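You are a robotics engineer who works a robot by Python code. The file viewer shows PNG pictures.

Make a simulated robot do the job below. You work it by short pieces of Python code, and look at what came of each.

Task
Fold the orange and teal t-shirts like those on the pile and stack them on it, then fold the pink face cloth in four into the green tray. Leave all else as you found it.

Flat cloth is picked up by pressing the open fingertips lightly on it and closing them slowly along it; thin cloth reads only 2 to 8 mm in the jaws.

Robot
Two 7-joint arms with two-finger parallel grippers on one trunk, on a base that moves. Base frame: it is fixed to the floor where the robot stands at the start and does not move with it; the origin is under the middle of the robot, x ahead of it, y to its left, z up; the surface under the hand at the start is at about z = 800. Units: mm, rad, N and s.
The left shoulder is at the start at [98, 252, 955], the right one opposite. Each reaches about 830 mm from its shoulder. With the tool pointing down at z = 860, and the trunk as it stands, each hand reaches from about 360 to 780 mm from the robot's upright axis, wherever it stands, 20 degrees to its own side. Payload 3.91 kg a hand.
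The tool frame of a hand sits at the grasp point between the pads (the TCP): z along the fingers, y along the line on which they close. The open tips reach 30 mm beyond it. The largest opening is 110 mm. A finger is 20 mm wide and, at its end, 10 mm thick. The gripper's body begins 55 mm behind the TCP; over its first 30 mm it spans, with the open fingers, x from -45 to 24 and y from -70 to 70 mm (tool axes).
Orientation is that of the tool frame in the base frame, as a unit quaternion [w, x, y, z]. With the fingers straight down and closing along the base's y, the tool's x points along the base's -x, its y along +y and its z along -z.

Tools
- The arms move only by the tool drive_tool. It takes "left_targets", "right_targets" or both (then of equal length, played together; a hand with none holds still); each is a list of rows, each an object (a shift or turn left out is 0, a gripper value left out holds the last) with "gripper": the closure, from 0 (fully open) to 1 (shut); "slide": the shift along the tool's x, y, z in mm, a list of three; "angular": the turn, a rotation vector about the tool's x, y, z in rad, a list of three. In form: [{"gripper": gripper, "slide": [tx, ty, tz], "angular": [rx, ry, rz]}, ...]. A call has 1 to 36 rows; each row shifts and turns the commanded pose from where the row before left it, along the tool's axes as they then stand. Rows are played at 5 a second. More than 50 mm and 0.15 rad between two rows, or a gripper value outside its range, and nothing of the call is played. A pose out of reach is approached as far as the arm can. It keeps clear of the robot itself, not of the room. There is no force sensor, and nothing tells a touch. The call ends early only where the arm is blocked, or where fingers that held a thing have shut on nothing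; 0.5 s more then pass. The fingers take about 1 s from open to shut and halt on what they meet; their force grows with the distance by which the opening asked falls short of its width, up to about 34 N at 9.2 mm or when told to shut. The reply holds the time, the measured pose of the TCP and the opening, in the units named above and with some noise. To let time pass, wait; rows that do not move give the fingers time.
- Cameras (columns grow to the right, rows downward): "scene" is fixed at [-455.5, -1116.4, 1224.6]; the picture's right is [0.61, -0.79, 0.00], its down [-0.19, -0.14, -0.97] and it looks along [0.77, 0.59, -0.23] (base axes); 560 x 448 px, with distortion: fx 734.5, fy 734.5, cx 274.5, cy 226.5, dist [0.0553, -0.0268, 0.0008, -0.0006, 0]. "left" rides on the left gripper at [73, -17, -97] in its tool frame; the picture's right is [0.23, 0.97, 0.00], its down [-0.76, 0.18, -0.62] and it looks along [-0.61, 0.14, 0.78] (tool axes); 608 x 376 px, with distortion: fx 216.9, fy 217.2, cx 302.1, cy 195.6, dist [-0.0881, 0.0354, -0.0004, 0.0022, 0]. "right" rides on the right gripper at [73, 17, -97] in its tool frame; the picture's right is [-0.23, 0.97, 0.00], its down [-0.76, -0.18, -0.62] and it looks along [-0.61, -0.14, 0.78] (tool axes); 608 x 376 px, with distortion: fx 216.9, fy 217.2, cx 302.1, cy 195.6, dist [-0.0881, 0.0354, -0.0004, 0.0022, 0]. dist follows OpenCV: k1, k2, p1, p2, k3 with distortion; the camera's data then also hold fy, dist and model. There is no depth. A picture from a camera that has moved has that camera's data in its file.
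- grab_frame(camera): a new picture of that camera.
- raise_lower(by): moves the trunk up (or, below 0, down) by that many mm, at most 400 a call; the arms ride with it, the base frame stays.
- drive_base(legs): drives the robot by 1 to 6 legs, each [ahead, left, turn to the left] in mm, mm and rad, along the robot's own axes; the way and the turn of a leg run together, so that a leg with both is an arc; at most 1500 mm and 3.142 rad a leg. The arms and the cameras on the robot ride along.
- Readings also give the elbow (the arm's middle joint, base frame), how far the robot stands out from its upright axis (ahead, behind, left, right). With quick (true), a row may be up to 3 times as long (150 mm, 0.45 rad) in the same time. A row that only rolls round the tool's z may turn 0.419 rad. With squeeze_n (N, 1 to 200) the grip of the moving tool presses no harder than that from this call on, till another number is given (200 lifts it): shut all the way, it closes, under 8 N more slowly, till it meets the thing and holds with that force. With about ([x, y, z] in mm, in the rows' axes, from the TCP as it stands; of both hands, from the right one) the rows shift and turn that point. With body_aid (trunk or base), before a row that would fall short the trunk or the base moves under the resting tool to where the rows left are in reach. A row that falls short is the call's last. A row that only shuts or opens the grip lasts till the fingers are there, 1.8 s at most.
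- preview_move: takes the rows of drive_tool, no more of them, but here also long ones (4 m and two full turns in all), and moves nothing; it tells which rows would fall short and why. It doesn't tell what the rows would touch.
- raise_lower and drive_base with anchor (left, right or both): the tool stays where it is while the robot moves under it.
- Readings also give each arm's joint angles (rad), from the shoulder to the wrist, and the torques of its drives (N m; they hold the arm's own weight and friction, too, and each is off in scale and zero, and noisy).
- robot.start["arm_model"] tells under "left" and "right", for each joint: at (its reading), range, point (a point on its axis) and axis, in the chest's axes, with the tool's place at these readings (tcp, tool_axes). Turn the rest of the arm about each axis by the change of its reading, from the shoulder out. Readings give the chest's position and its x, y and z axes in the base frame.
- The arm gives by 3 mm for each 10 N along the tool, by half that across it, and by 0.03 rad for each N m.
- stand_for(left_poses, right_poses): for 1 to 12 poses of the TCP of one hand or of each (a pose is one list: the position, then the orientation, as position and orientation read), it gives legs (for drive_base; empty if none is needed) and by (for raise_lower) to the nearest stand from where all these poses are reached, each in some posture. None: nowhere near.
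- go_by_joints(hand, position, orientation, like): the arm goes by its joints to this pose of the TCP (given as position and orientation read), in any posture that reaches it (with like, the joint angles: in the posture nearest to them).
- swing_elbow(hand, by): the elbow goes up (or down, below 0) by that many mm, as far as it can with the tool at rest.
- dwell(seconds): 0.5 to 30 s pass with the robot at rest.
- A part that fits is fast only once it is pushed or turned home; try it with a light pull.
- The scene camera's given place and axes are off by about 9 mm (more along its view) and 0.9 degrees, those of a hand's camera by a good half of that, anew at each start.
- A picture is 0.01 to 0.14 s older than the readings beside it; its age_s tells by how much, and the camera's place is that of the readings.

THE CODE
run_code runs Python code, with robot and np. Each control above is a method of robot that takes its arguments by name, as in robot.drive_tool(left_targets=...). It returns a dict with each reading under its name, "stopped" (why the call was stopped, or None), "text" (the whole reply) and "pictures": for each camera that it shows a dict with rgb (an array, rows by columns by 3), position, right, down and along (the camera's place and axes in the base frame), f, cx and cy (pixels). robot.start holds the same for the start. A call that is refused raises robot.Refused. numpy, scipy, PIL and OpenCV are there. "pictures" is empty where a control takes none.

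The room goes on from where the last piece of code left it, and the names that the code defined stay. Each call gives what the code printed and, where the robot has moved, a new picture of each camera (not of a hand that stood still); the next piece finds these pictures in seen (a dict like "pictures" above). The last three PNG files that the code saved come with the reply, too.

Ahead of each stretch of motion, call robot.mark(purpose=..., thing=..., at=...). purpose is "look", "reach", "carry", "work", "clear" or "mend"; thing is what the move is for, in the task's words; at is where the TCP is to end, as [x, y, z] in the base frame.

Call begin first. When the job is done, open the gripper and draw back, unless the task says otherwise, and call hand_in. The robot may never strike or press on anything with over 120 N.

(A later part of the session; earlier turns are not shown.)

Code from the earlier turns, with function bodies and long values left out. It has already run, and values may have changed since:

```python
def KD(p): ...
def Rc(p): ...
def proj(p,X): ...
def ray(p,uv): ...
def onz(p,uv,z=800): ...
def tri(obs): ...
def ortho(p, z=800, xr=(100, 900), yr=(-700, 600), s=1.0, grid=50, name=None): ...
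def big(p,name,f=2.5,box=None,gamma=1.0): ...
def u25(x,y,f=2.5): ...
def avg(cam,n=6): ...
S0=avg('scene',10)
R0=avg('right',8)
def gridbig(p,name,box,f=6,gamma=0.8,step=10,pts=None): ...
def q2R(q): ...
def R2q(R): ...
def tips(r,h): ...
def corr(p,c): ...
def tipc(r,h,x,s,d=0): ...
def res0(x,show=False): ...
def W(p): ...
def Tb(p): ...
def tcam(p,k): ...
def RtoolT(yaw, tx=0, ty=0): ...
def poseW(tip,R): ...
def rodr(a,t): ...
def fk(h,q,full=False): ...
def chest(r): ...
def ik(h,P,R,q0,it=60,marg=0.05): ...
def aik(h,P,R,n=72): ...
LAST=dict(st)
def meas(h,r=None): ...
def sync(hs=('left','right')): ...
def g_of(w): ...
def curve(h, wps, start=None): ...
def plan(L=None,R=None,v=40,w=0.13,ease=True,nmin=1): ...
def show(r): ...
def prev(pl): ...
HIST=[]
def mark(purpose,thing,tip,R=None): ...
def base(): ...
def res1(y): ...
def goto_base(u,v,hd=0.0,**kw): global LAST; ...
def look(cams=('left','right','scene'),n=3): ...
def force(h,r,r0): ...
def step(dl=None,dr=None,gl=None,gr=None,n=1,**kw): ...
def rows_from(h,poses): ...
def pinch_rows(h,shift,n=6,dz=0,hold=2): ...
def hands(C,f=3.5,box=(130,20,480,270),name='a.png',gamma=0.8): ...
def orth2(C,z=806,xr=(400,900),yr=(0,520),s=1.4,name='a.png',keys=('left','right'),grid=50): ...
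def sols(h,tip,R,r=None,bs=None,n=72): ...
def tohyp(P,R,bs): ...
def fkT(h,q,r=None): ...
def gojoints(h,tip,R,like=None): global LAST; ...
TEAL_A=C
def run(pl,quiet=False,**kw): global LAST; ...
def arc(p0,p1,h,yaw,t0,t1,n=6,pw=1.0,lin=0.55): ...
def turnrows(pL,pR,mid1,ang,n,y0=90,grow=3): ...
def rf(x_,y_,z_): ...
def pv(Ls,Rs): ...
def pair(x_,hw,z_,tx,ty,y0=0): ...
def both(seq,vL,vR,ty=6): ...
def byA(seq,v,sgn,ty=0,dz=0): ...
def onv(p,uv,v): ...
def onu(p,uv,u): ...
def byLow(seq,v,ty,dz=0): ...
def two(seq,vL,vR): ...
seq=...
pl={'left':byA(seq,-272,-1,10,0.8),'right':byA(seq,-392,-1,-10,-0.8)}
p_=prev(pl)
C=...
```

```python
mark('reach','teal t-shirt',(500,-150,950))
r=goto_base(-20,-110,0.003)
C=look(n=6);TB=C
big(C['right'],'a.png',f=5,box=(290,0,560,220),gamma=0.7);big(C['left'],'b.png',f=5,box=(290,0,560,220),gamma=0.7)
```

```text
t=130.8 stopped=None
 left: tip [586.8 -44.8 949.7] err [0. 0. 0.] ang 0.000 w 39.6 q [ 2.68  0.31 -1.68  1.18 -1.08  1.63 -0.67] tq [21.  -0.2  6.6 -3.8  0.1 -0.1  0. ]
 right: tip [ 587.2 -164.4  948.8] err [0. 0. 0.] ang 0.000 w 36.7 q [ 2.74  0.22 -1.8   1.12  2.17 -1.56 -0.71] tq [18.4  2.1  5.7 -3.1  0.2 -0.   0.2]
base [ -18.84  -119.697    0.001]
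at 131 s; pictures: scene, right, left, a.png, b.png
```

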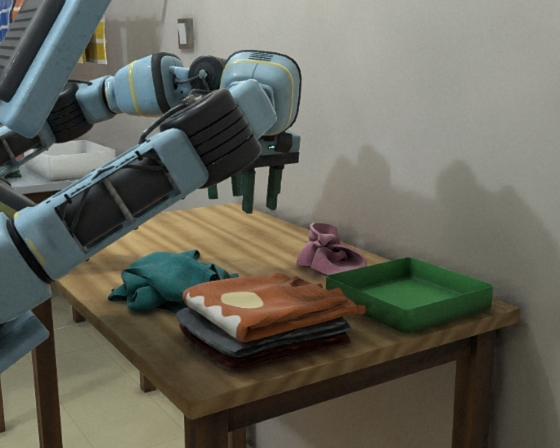

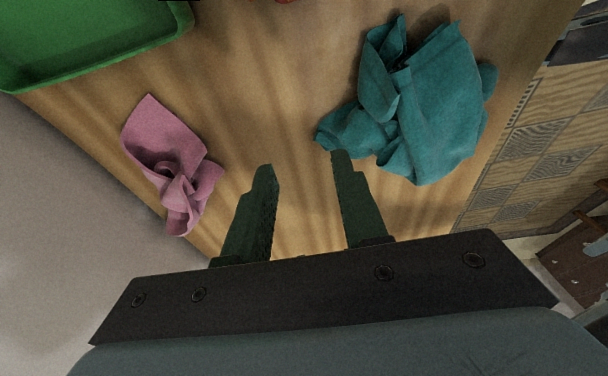

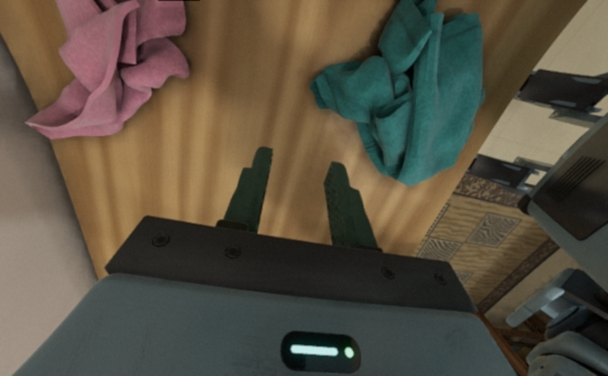

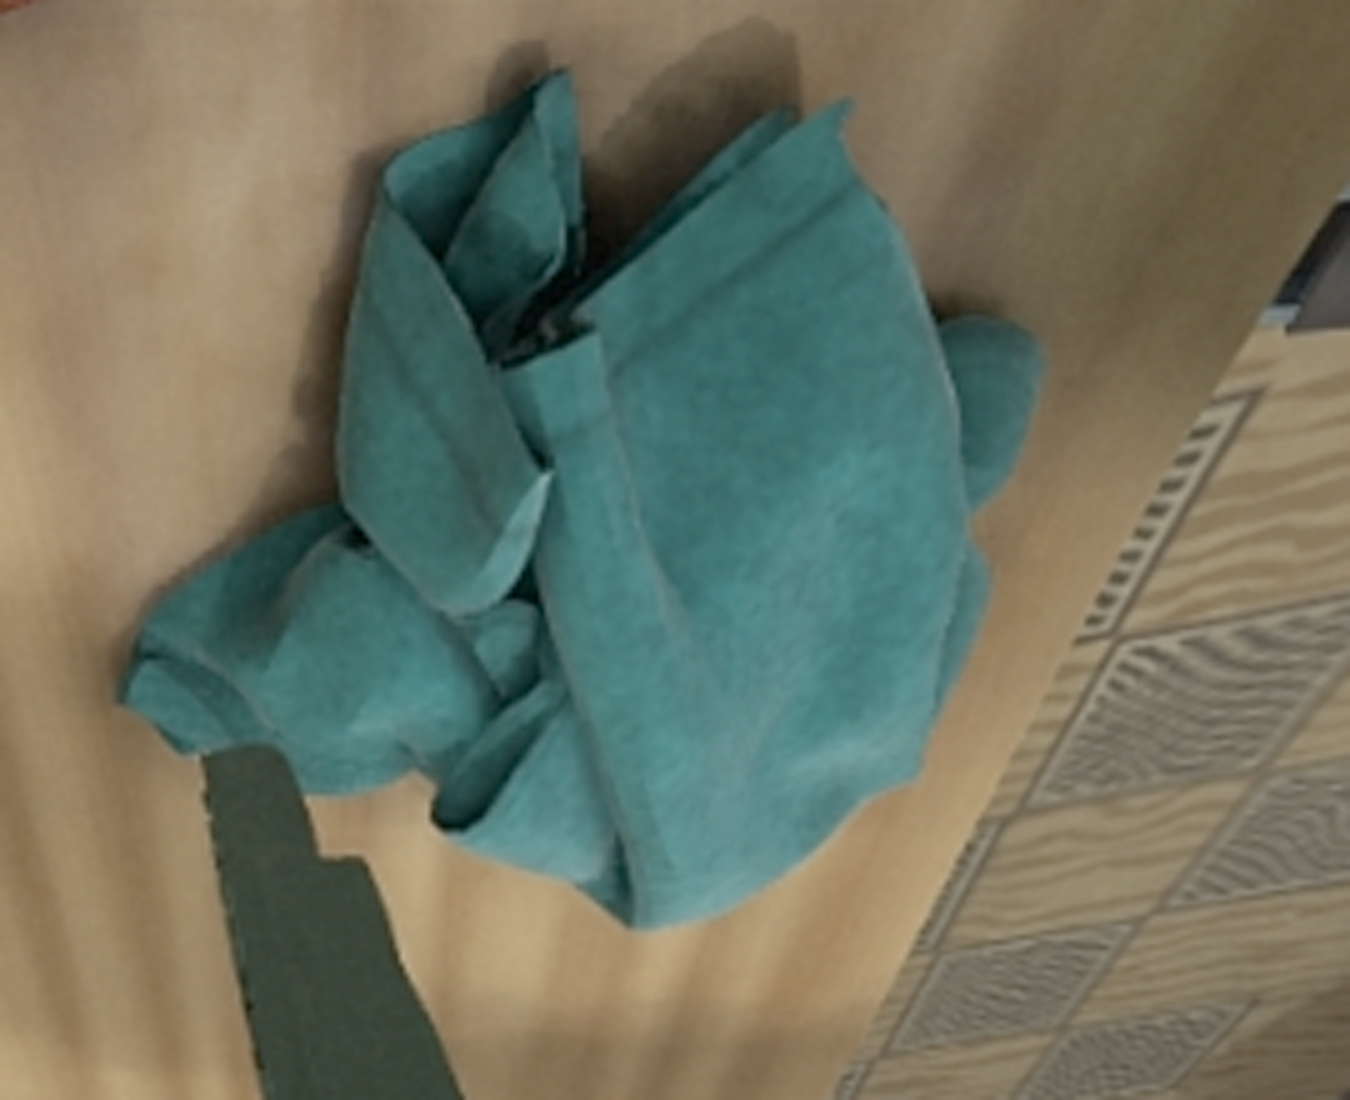

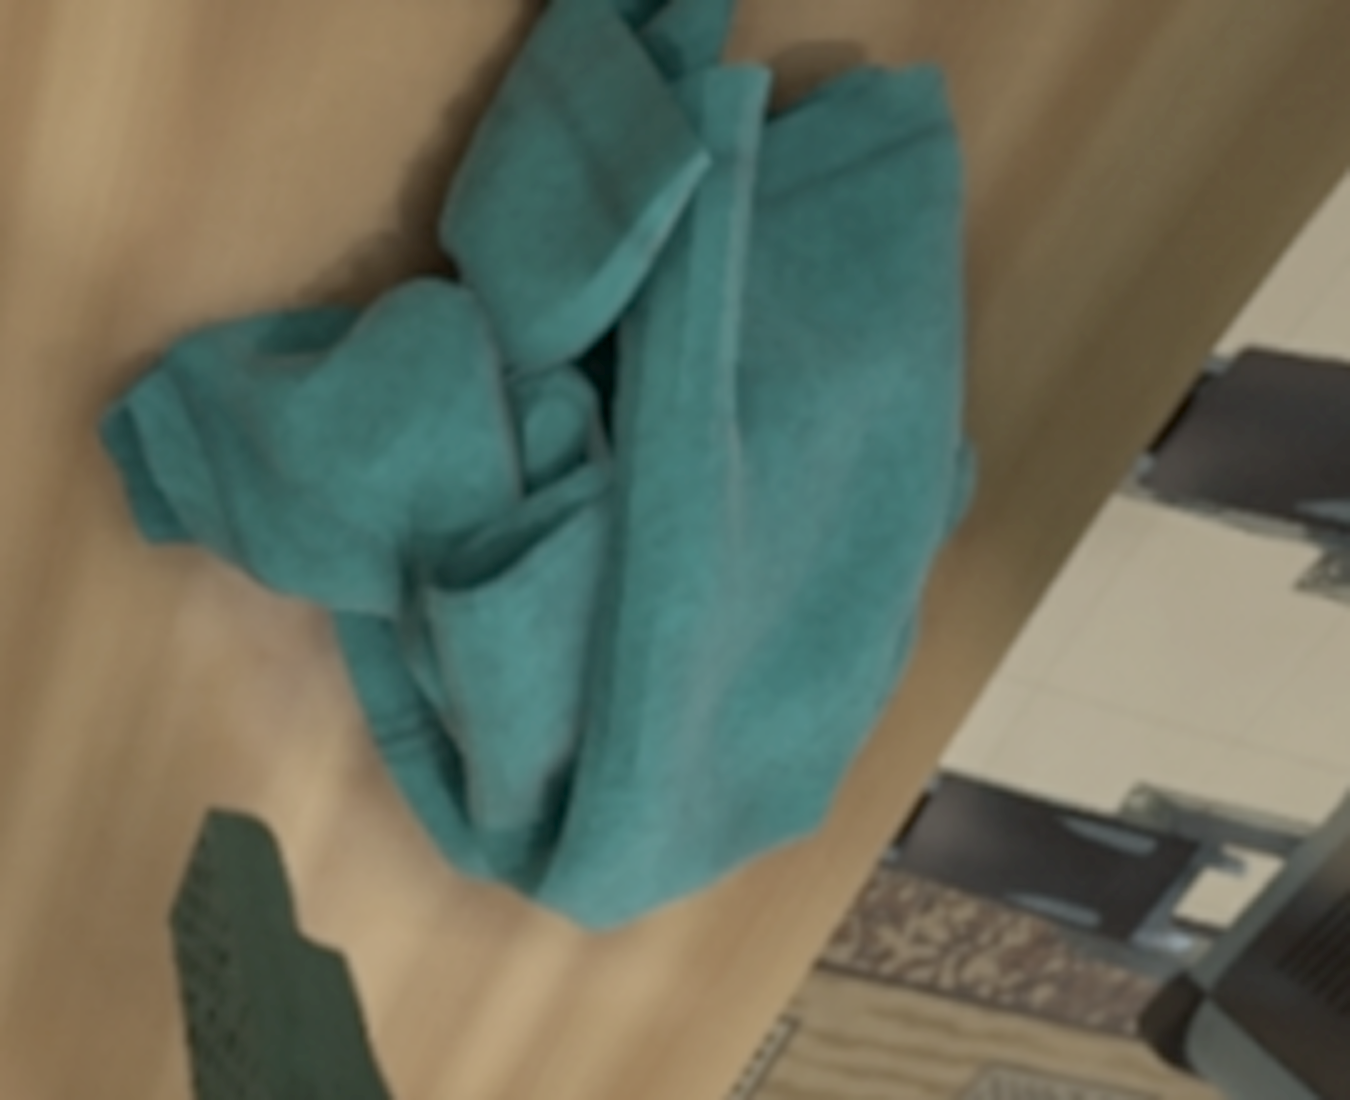

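```python
St=tcam(S0,'scene');Rt=tcam(R0,'right');TA=TEAL_A['right']
def f5(x_,y_): return ((x_+.5)/5-.5+290,(y_+.5)/5-.5)
def f7(x_,y_): return ((x_+.5)/7-.5+265,(y_+.5)/7-.5)
def f10(x_,y_): return ((x_+.5)/10-.5+100,(y_+.5)/10-.5+240)
def f8(x_,y_): return ((x_+.5)/8-.5+195,(y_+.5)/8-.5)
print('b',tri([(C['right'],f5(550,468)),(C['left'],f5(709,156)),(St,f10(1128,242)),(Rt,f7(368,868)),(TA,f8(335,160))]))
print('b low end of fold',tri([(C['right'],f5(462,612)),(C['left'],f5(520,372)),(Rt,f7(545,915)),(TA,f8(400,495))]))
print('b flap mid',tri([(C['right'],f5(385,180)),(Rt,f7(160,822)),(St,f10(1288,560))]))
print('b flap corner',tri([(C['right'],f5(342,495)),(C['left'],f5(442,235)),(Rt,f7(425,958)),(TA,f8(250,365))]))
print('a',tri([(C['right'],f5(851,102)),(C['left'],f5(940,65)),(St,f10(850,655))]))
print('a2',tri([(C['right'],f5(790,110)),(C['left'],f5(880,66))]))
print('ridge',tri([(C['right'],f5(597,336)),(C['left'],f5(770,68)),(Rt,f7(275,770))]),tri([(C['right'],f5(500,372)),(C['left'],f5(703,72)),(Rt,f7(288,848))]))
print('low',tri([(C['right'],f5(565,70)),(Rt,f7(120,652))]))
print('sleeve',tri([(C['right'],f5(452,830)),(C['left'],f5(440,588)),(St,f10(965,98)),(Rt,f7(800,1018))]))
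print('collar tip',tri([(C['right'],f5(120,700)),(C['left'],f5(100,425)),(Rt,f7(567,1187))]))
```

```text
b (array([ 495.289, -161.783,  869.274]), [2.2, 2.5, 1.0, 1.2, 1.6])
b low end of fold (array([ 504.963, -124.695,  850.401]), [1.3, 1.6, 0.4, 2.3])
b flap mid (array([ 509.345, -197.756,  819.905]), [5.3, 1.9, 4.0])
b flap corner (array([ 524.694, -145.127,  831.953]), [3.1, 2.9, 3.2, 2.0])
a (array([ 430.423, -198.243,  822.86 ]), [3.4, 3.8, 2.9])
a2 (array([ 444.869, -197.88 ,  826.419]), [0.3, 0.3])
ridge (array([ 484.724, -179.162,  857.971]), [2.2, 2.0, 1.6]) (array([ 498.251, -175.537,  857.177]), [4.6, 3.9, 2.2])
low (array([ 478.969, -208.474,  809.588]), [0.4, 0.4])
sleeve (array([510.028, -81.327, 870.505]), [2.0, 2.4, 3.7, 0.8])
collar tip (array([581.624, -95.245, 812.452]), [0.9, 1.0, 0.5])
at 131 s; pictures: none, as the robot has not moved
```

```python
pl=plan(L=[((515,-70,955),RtoolT(90,0,10),g_of(40))],R=[((434,-187,885),RtoolT(90,0,-8),g_of(48))],v=36)
p_=prev(pl)
if 'every row' in p_['text']:
    mark('reach','teal t-shirt',(434,-187,803))
    r=run(pl)
    C=look(n=6);TC=C
    gridbig(C['right'],'a.png',(160,40,400,260),f=5.5,gamma=0.6);gridbig(C['left'],'b.png',(240,0,480,200),f=5.5,gamma=0.7)
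```

```text
preview: every row is in reach
t=132.5 stopped=None
 left: tip [514.5 -70.3 956.1] err [-0.5 -0.3  1.1] ang 0.003 w 39.6 q [ 2.72  0.38 -1.61  1.48 -1.06  1.58 -0.43] tq [18.9 -0.3  7.1 -4.5  0.  -0.  -0. ]
 right: tip [ 433.  -188.8  885.3] err [-1.  -1.8  0.3] ang 0.005 w 47.9 q [ 2.65  0.54 -1.61  1.94  2.   -1.47 -0.18] tq [14.4 -0.1  7.  -2.8  0.2 -0.   0.1]
at 133 s; pictures: scene, right, left, a.png, b.png
```

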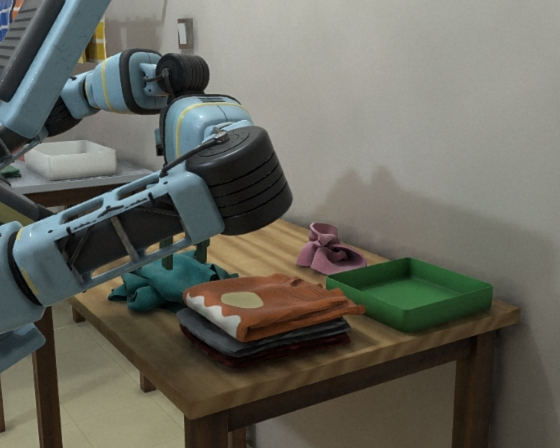

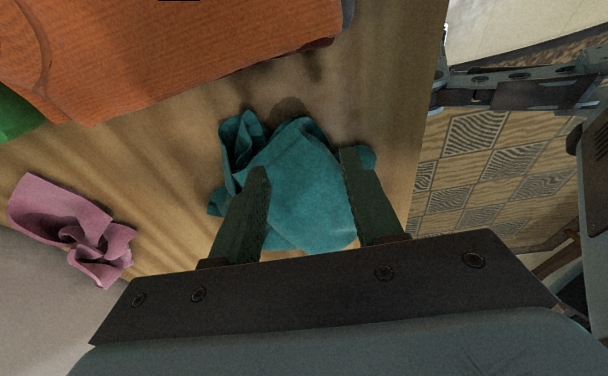

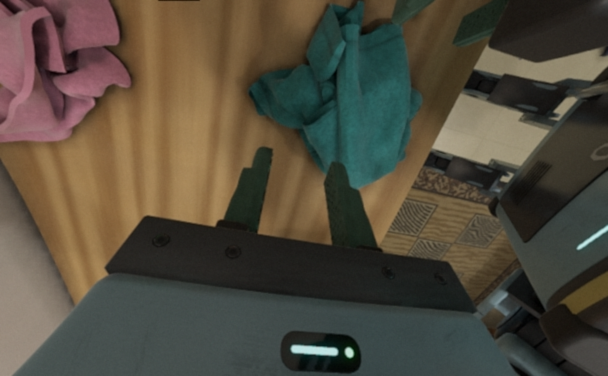

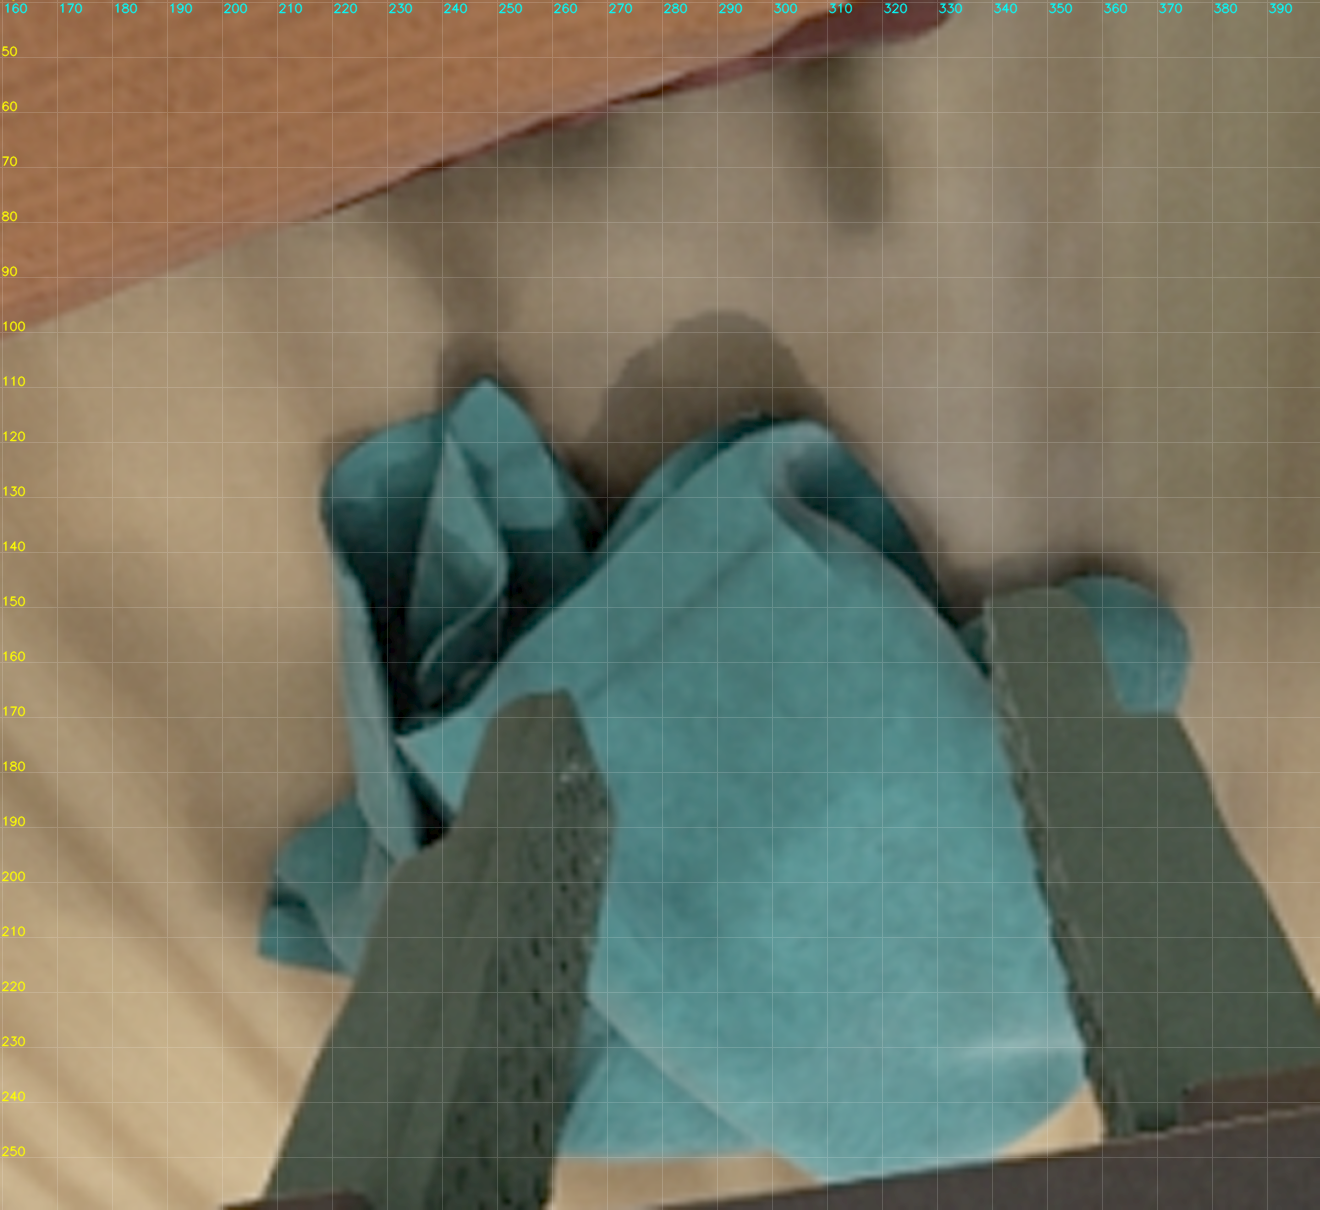

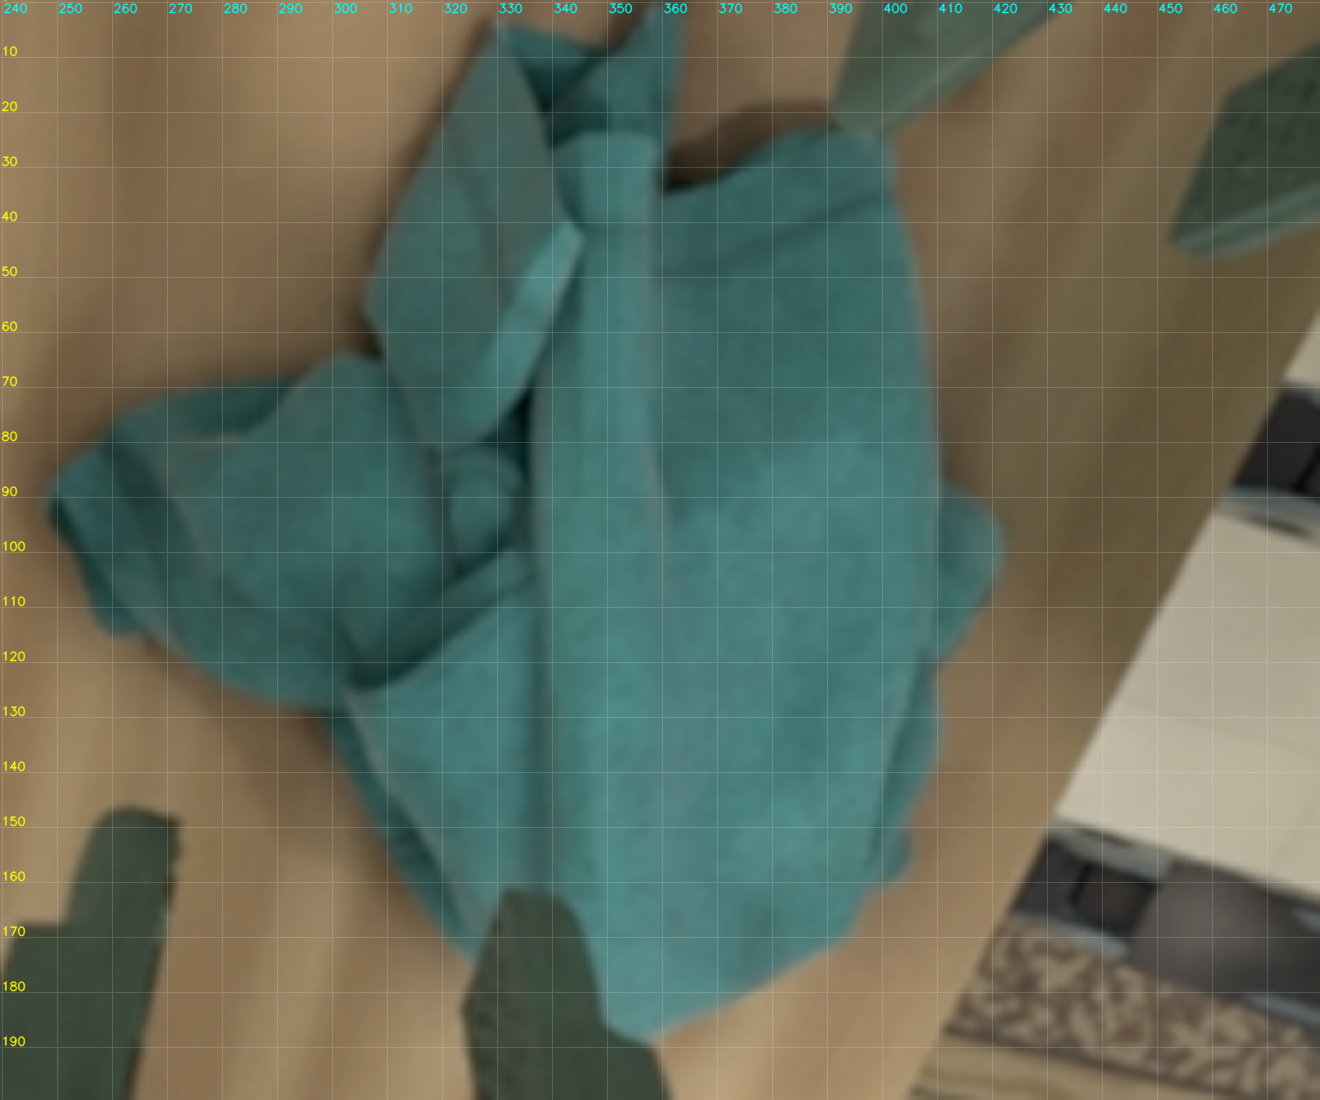

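```python
Rr=RtoolT(90,0,-8)
pl=plan(R=[((435,-184,840),Rr,g_of(42)),((435,-183,812),Rr,None),((435,-183,803),Rr,None)],v=[26,18,8],ease=False)
r0=LAST;r=run(pl);print(force('right',r,r0))
C=look(n=3);hands(C,f=3.6,box=(200,0,440,240),gamma=0.6)
```

```text
t=133.9 stopped=None
 left: tip [514.2 -70.4 956.2] err [-0.8 -0.4  1.2] ang 0.003 w 39.6 q [ 2.72  0.38 -1.61  1.48 -1.06  1.58 -0.43] tq [18.6  0.3  7.  -4.2 -0.  -0.1  0. ]
 right: tip [ 434.5 -184.3  804.1] err [-0.5 -1.3  1.1] ang 0.004 w 41.8 q [ 2.53  0.53 -1.71  2.01  1.83 -1.33 -0.13] tq [13.7  0.8  5.5 -1.   0.1 -0.   0.2]
[3.072 3.715 1.59 ]
at 134 s; pictures: scene, right, a.png
```

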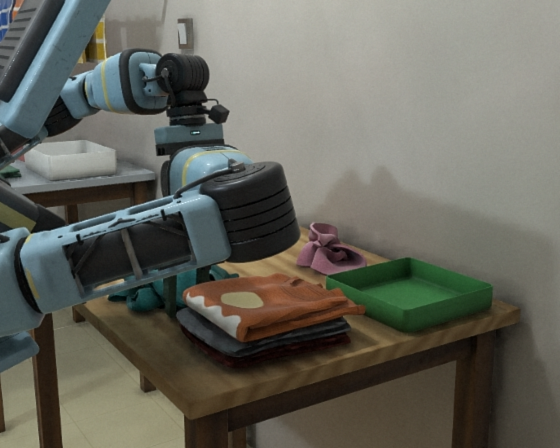

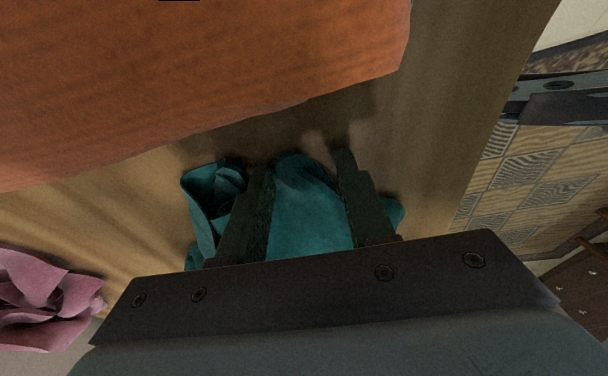

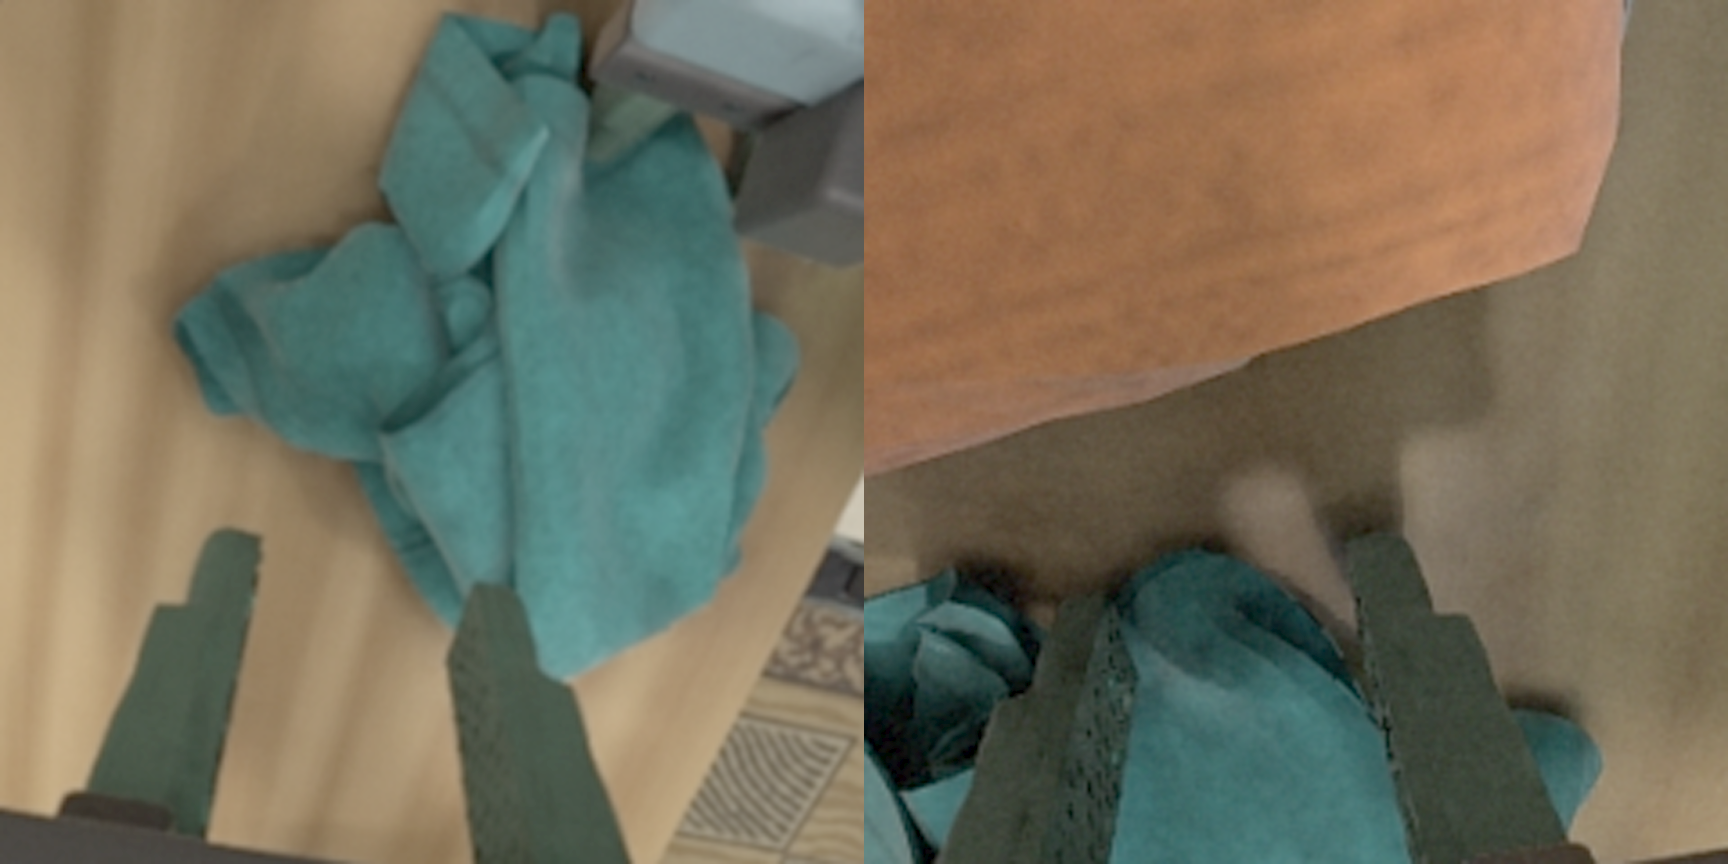

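```python
r=run({'right':pinch_rows('right',(13,3,0),n=6,dz=-1.2)})
C=look(n=3);hands(C,f=3.6,box=(200,0,440,240),gamma=0.6,name='a.png')
if LAST['right_gripper_width']>1.5:
    mark('work','teal t-shirt',(385,-195,880))
    pl=plan(R=[((440,-183,835),Rr,None),((385,-195,880),RtoolT(90,0,-14),None)],v=18)
    r=run(pl)
    C=look(n=5);hands(C,f=3.2,box=(150,0,450,260),gamma=0.6,name='b.png');big(C['scene'],'c.png',f=6,box=(80,200,280,340),gamma=0.7)
```

```text
t=137.9 stopped=None
 left: tip [514.  -70.5 956.3] err [-1.  -0.5  1.3] ang 0.003 w 39.6 q [ 2.72  0.38 -1.61  1.48 -1.06  1.59 -0.43] tq [18.8 -0.   6.9 -4.2 -0.  -0.1  0. ]
 right: tip [ 446.7 -181.   804.4] err [-1.3 -1.   2.6] ang 0.006 w 4.0 q [ 2.54  0.52 -1.72  1.96  1.84 -1.33 -0.17] tq [13.  -0.1  5.1 -1.5 -0.2 -0.1  0.2]
t=139.7 stopped=None
 left: tip [514.5 -70.5 955.7] err [-0.5 -0.5  0.7] ang 0.004 w 39.6 q [ 2.72  0.38 -1.61  1.48 -1.06  1.58 -0.43] tq [19.1 -0.1  7.  -4.3  0.  -0.   0. ]
 right: tip [ 383.9 -196.9  880.3] err [-1.1 -1.9  0.3] ang 0.005 w 4.0 q [ 2.65  0.66 -1.58  2.15  2.   -1.36 -0.08] tq [13.1 -0.3  6.5 -3.3  0.2  0.   0.1]
at 140 s; pictures: scene, right, a.png, b.png, c.png
```

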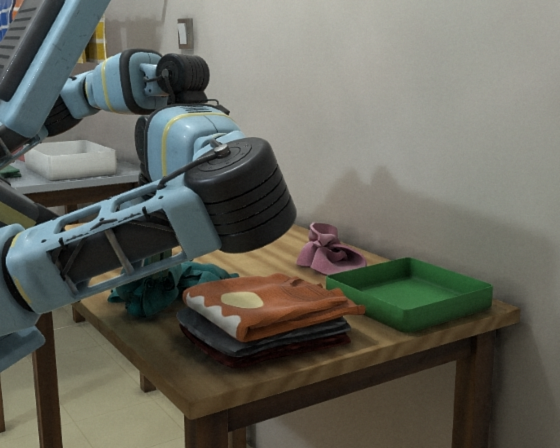

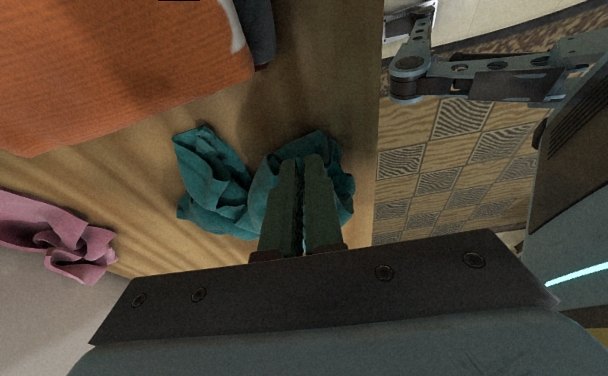

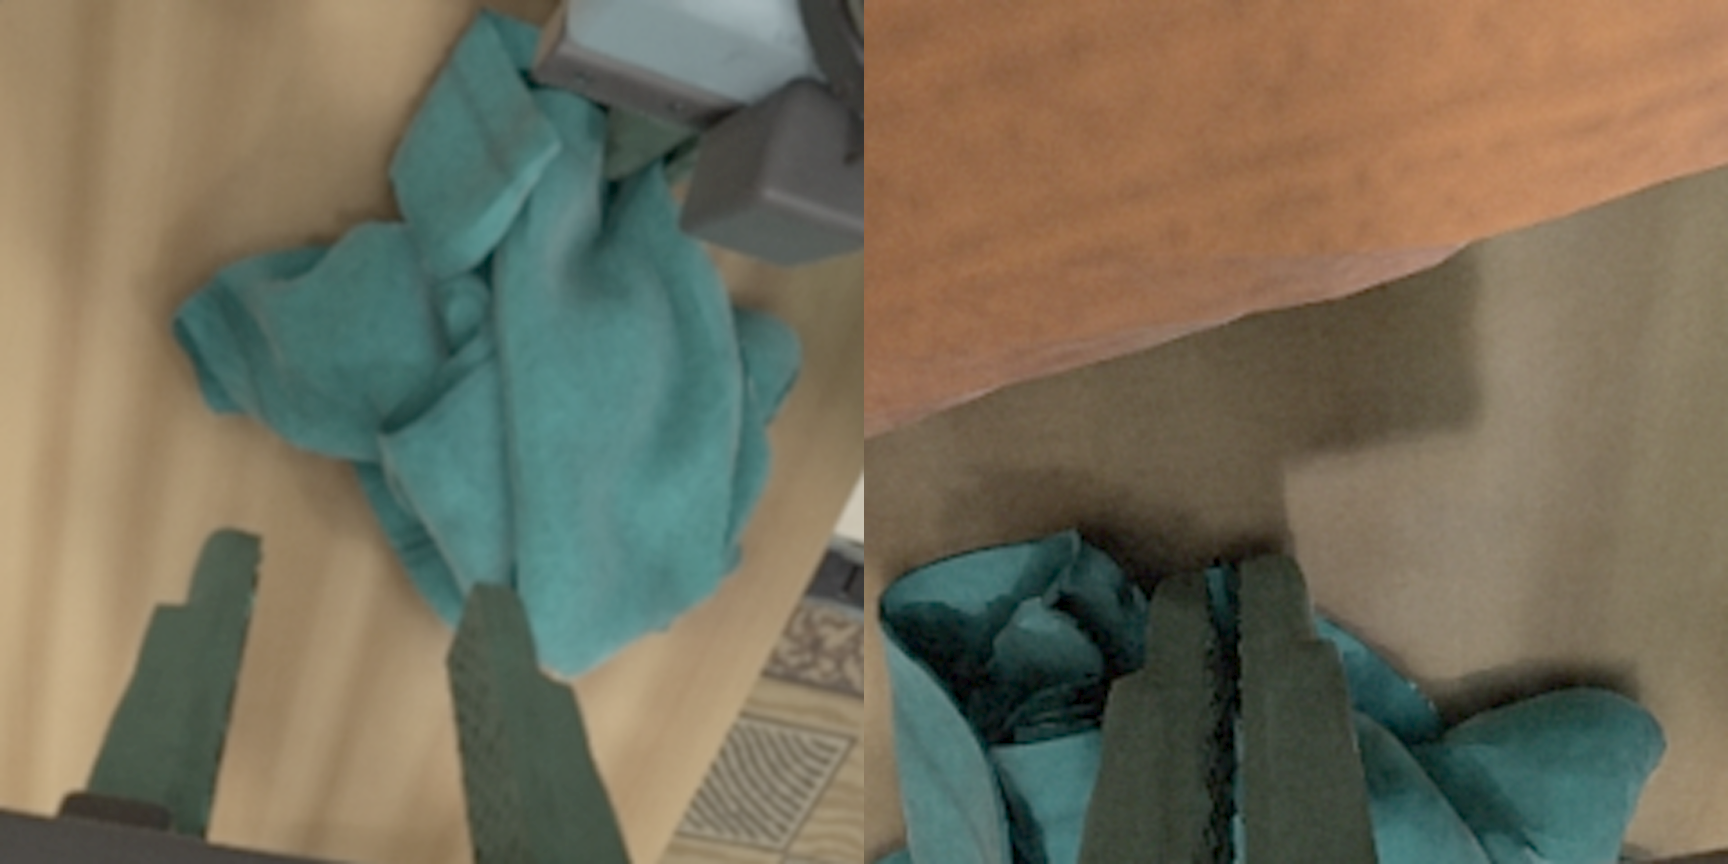

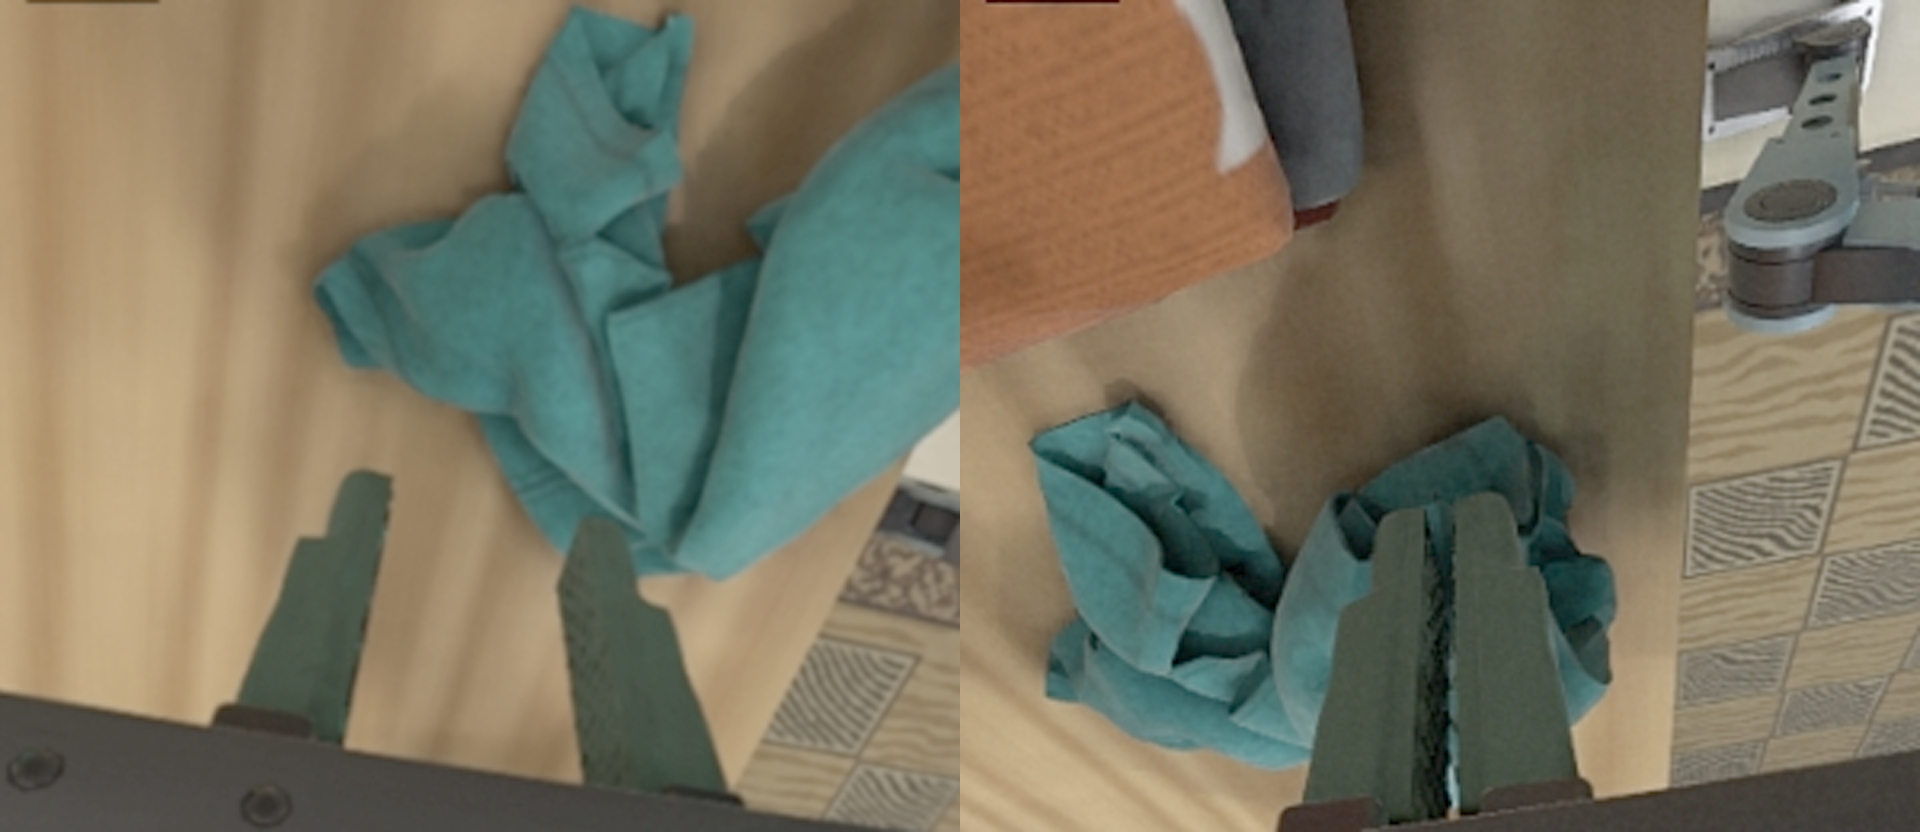

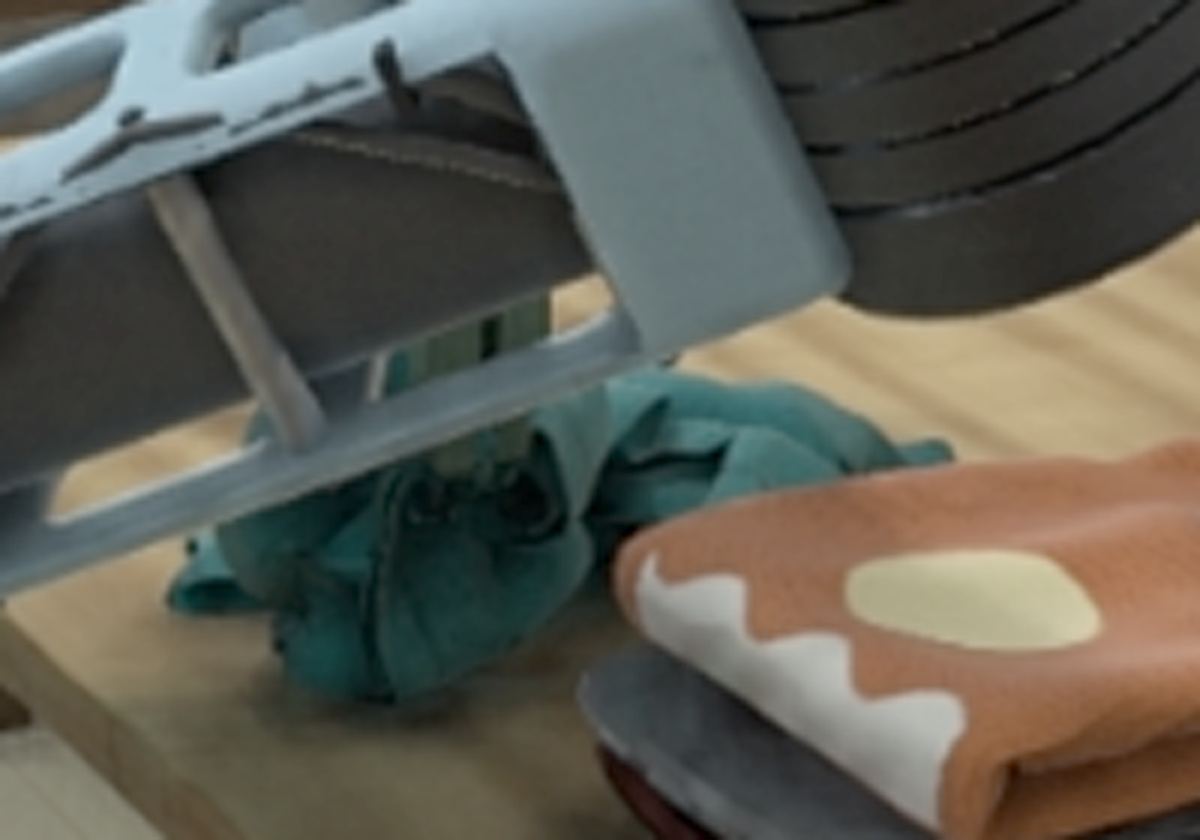

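```python
def trunk(by,**kw):
    global LAST
    r=robot.raise_lower(by=by,**kw);LAST=r;HIST.append(r);sync();show(r);print(Tb(r['chest position']).round(0),np.round(r['chest axes'][2],2),r['trunk travel left (down, up)']);return r
mark('work','teal t-shirt',(384,-197,1130))
r=trunk(250)
C=look(n=5);hands(C,f=2.0,box=(200,0,608,270),gamma=0.6,name='b.png');big(C['scene'],'c.png',f=4,box=(40,60,320,340),gamma=0.7)
```

```text
t=143.5 stopped=None
 left: tip [ 515.1  -71.1 1204.5] err [0. 0. 0.] ang 0.000 w 39.6 q [ 2.17  0.27 -1.38  1.2  -1.3   1.77 -0.56] tq [20.8  0.8  6.5 -2.2 -0.  -0.2  0.1]
 right: tip [ 385.3 -196.3 1128.1] err [0. 0. 0.] ang 0.000 w 4.0 q [ 1.87  0.56 -1.15  1.96  1.76 -1.71 -0.14] tq [16.4  1.4  6.8 -0.4  0.   0.2  0.2]
[   1. -119. 1218.] [ 0.29 -0.11  0.95] [-468.0, 47.0]
at 144 s; pictures: scene, right, left, b.png, c.png
```

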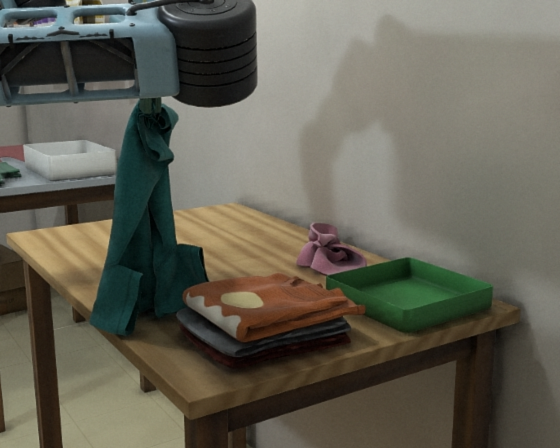

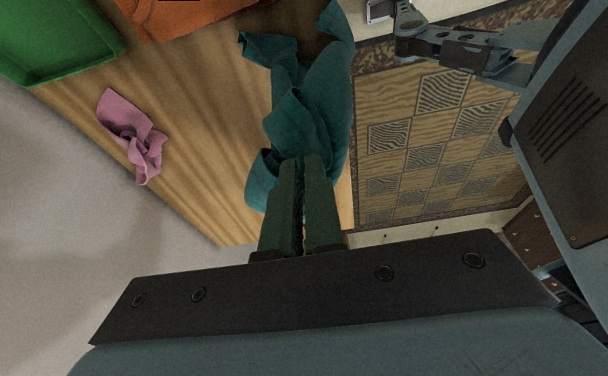

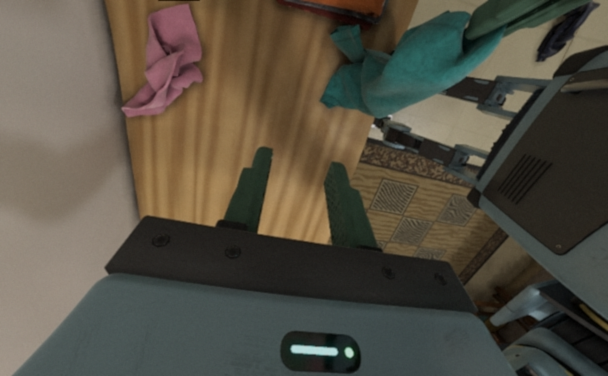

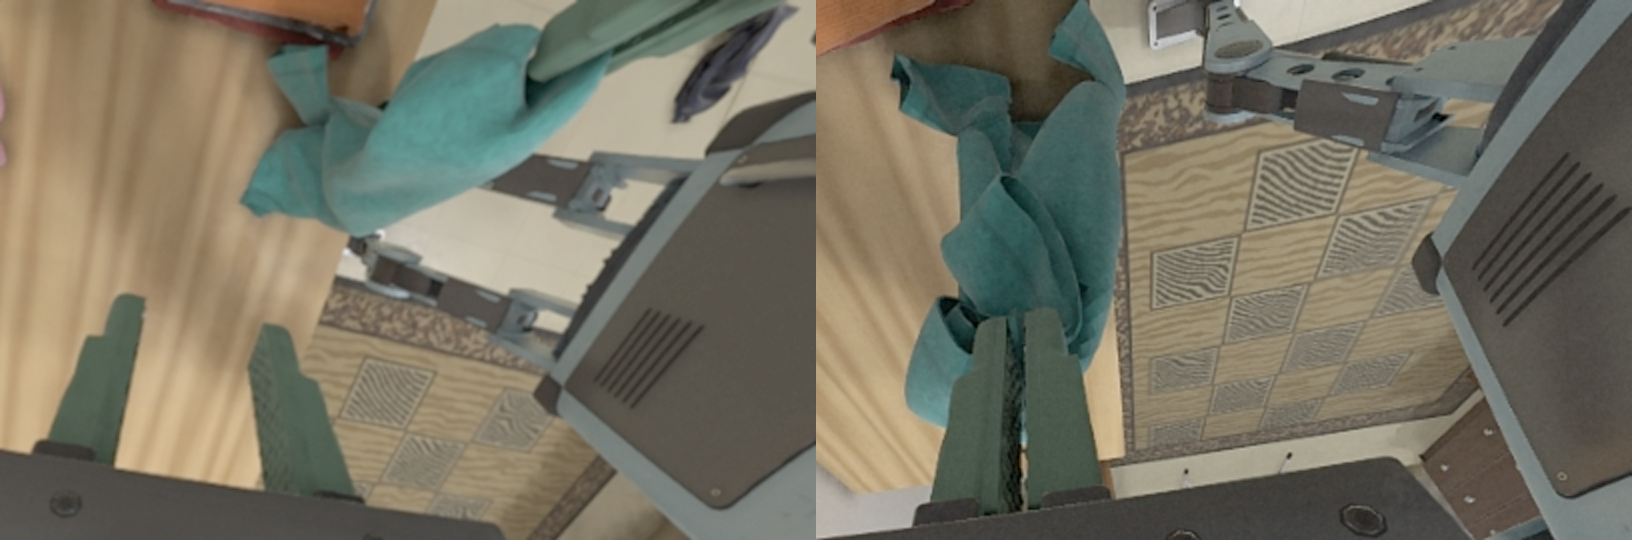

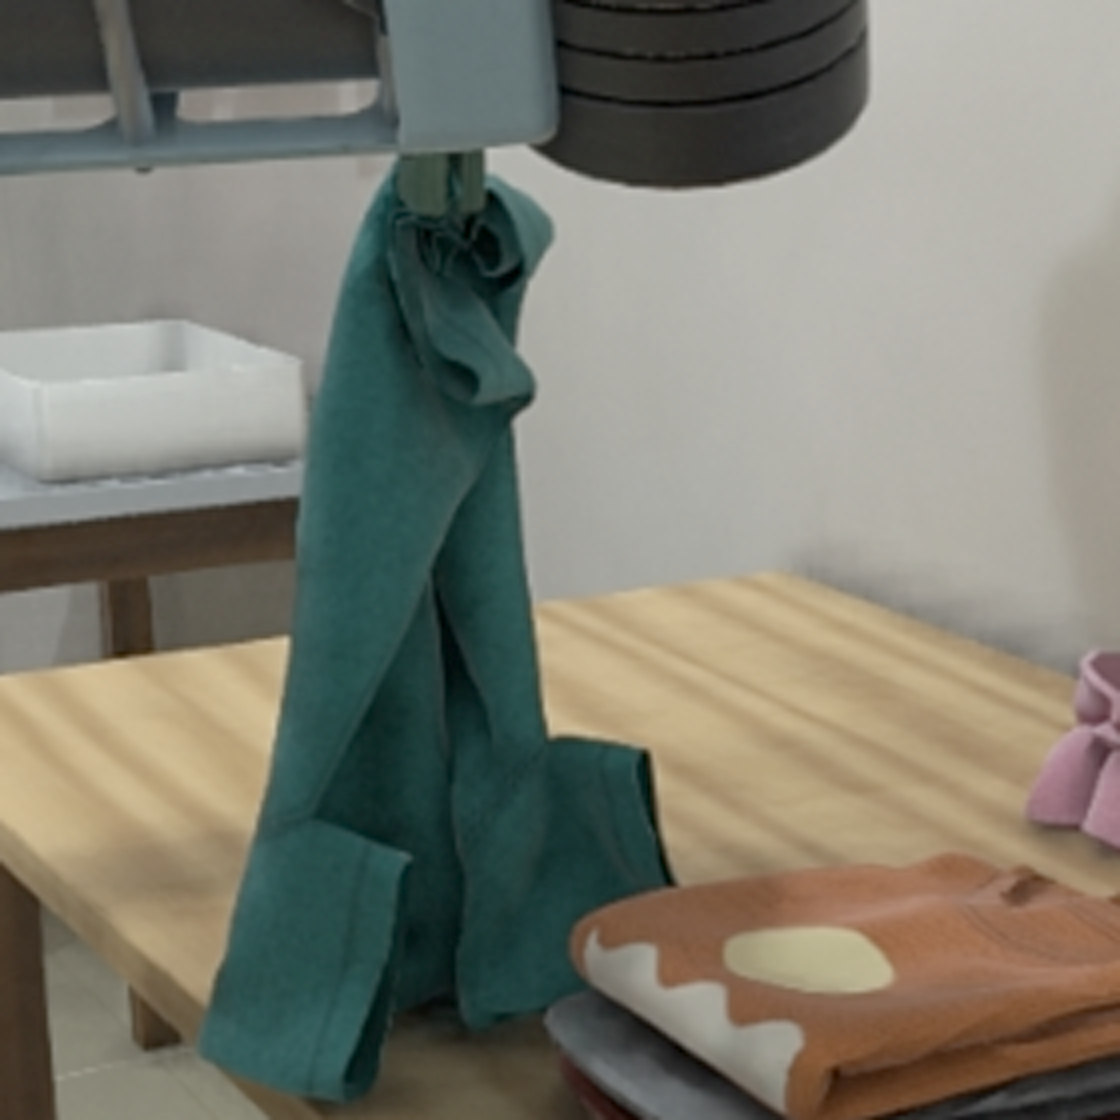

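```python
C=look(n=10);TD=C
gridbig(C['scene'],'a.png',(110,85,200,185),f=12,gamma=0.55)
gridbig(C['right'],'b.png',(230,0,370,225),f=6,gamma=0.55)
gridbig(C['left'],'c.png',(310,0,530,130),f=6.5,gamma=0.7)
print(onz(C['left'],(565,30),10))
```

```text
[-839.871 -673.222   10.   ]
at 144 s; pictures: a.png, b.png, c.png
```

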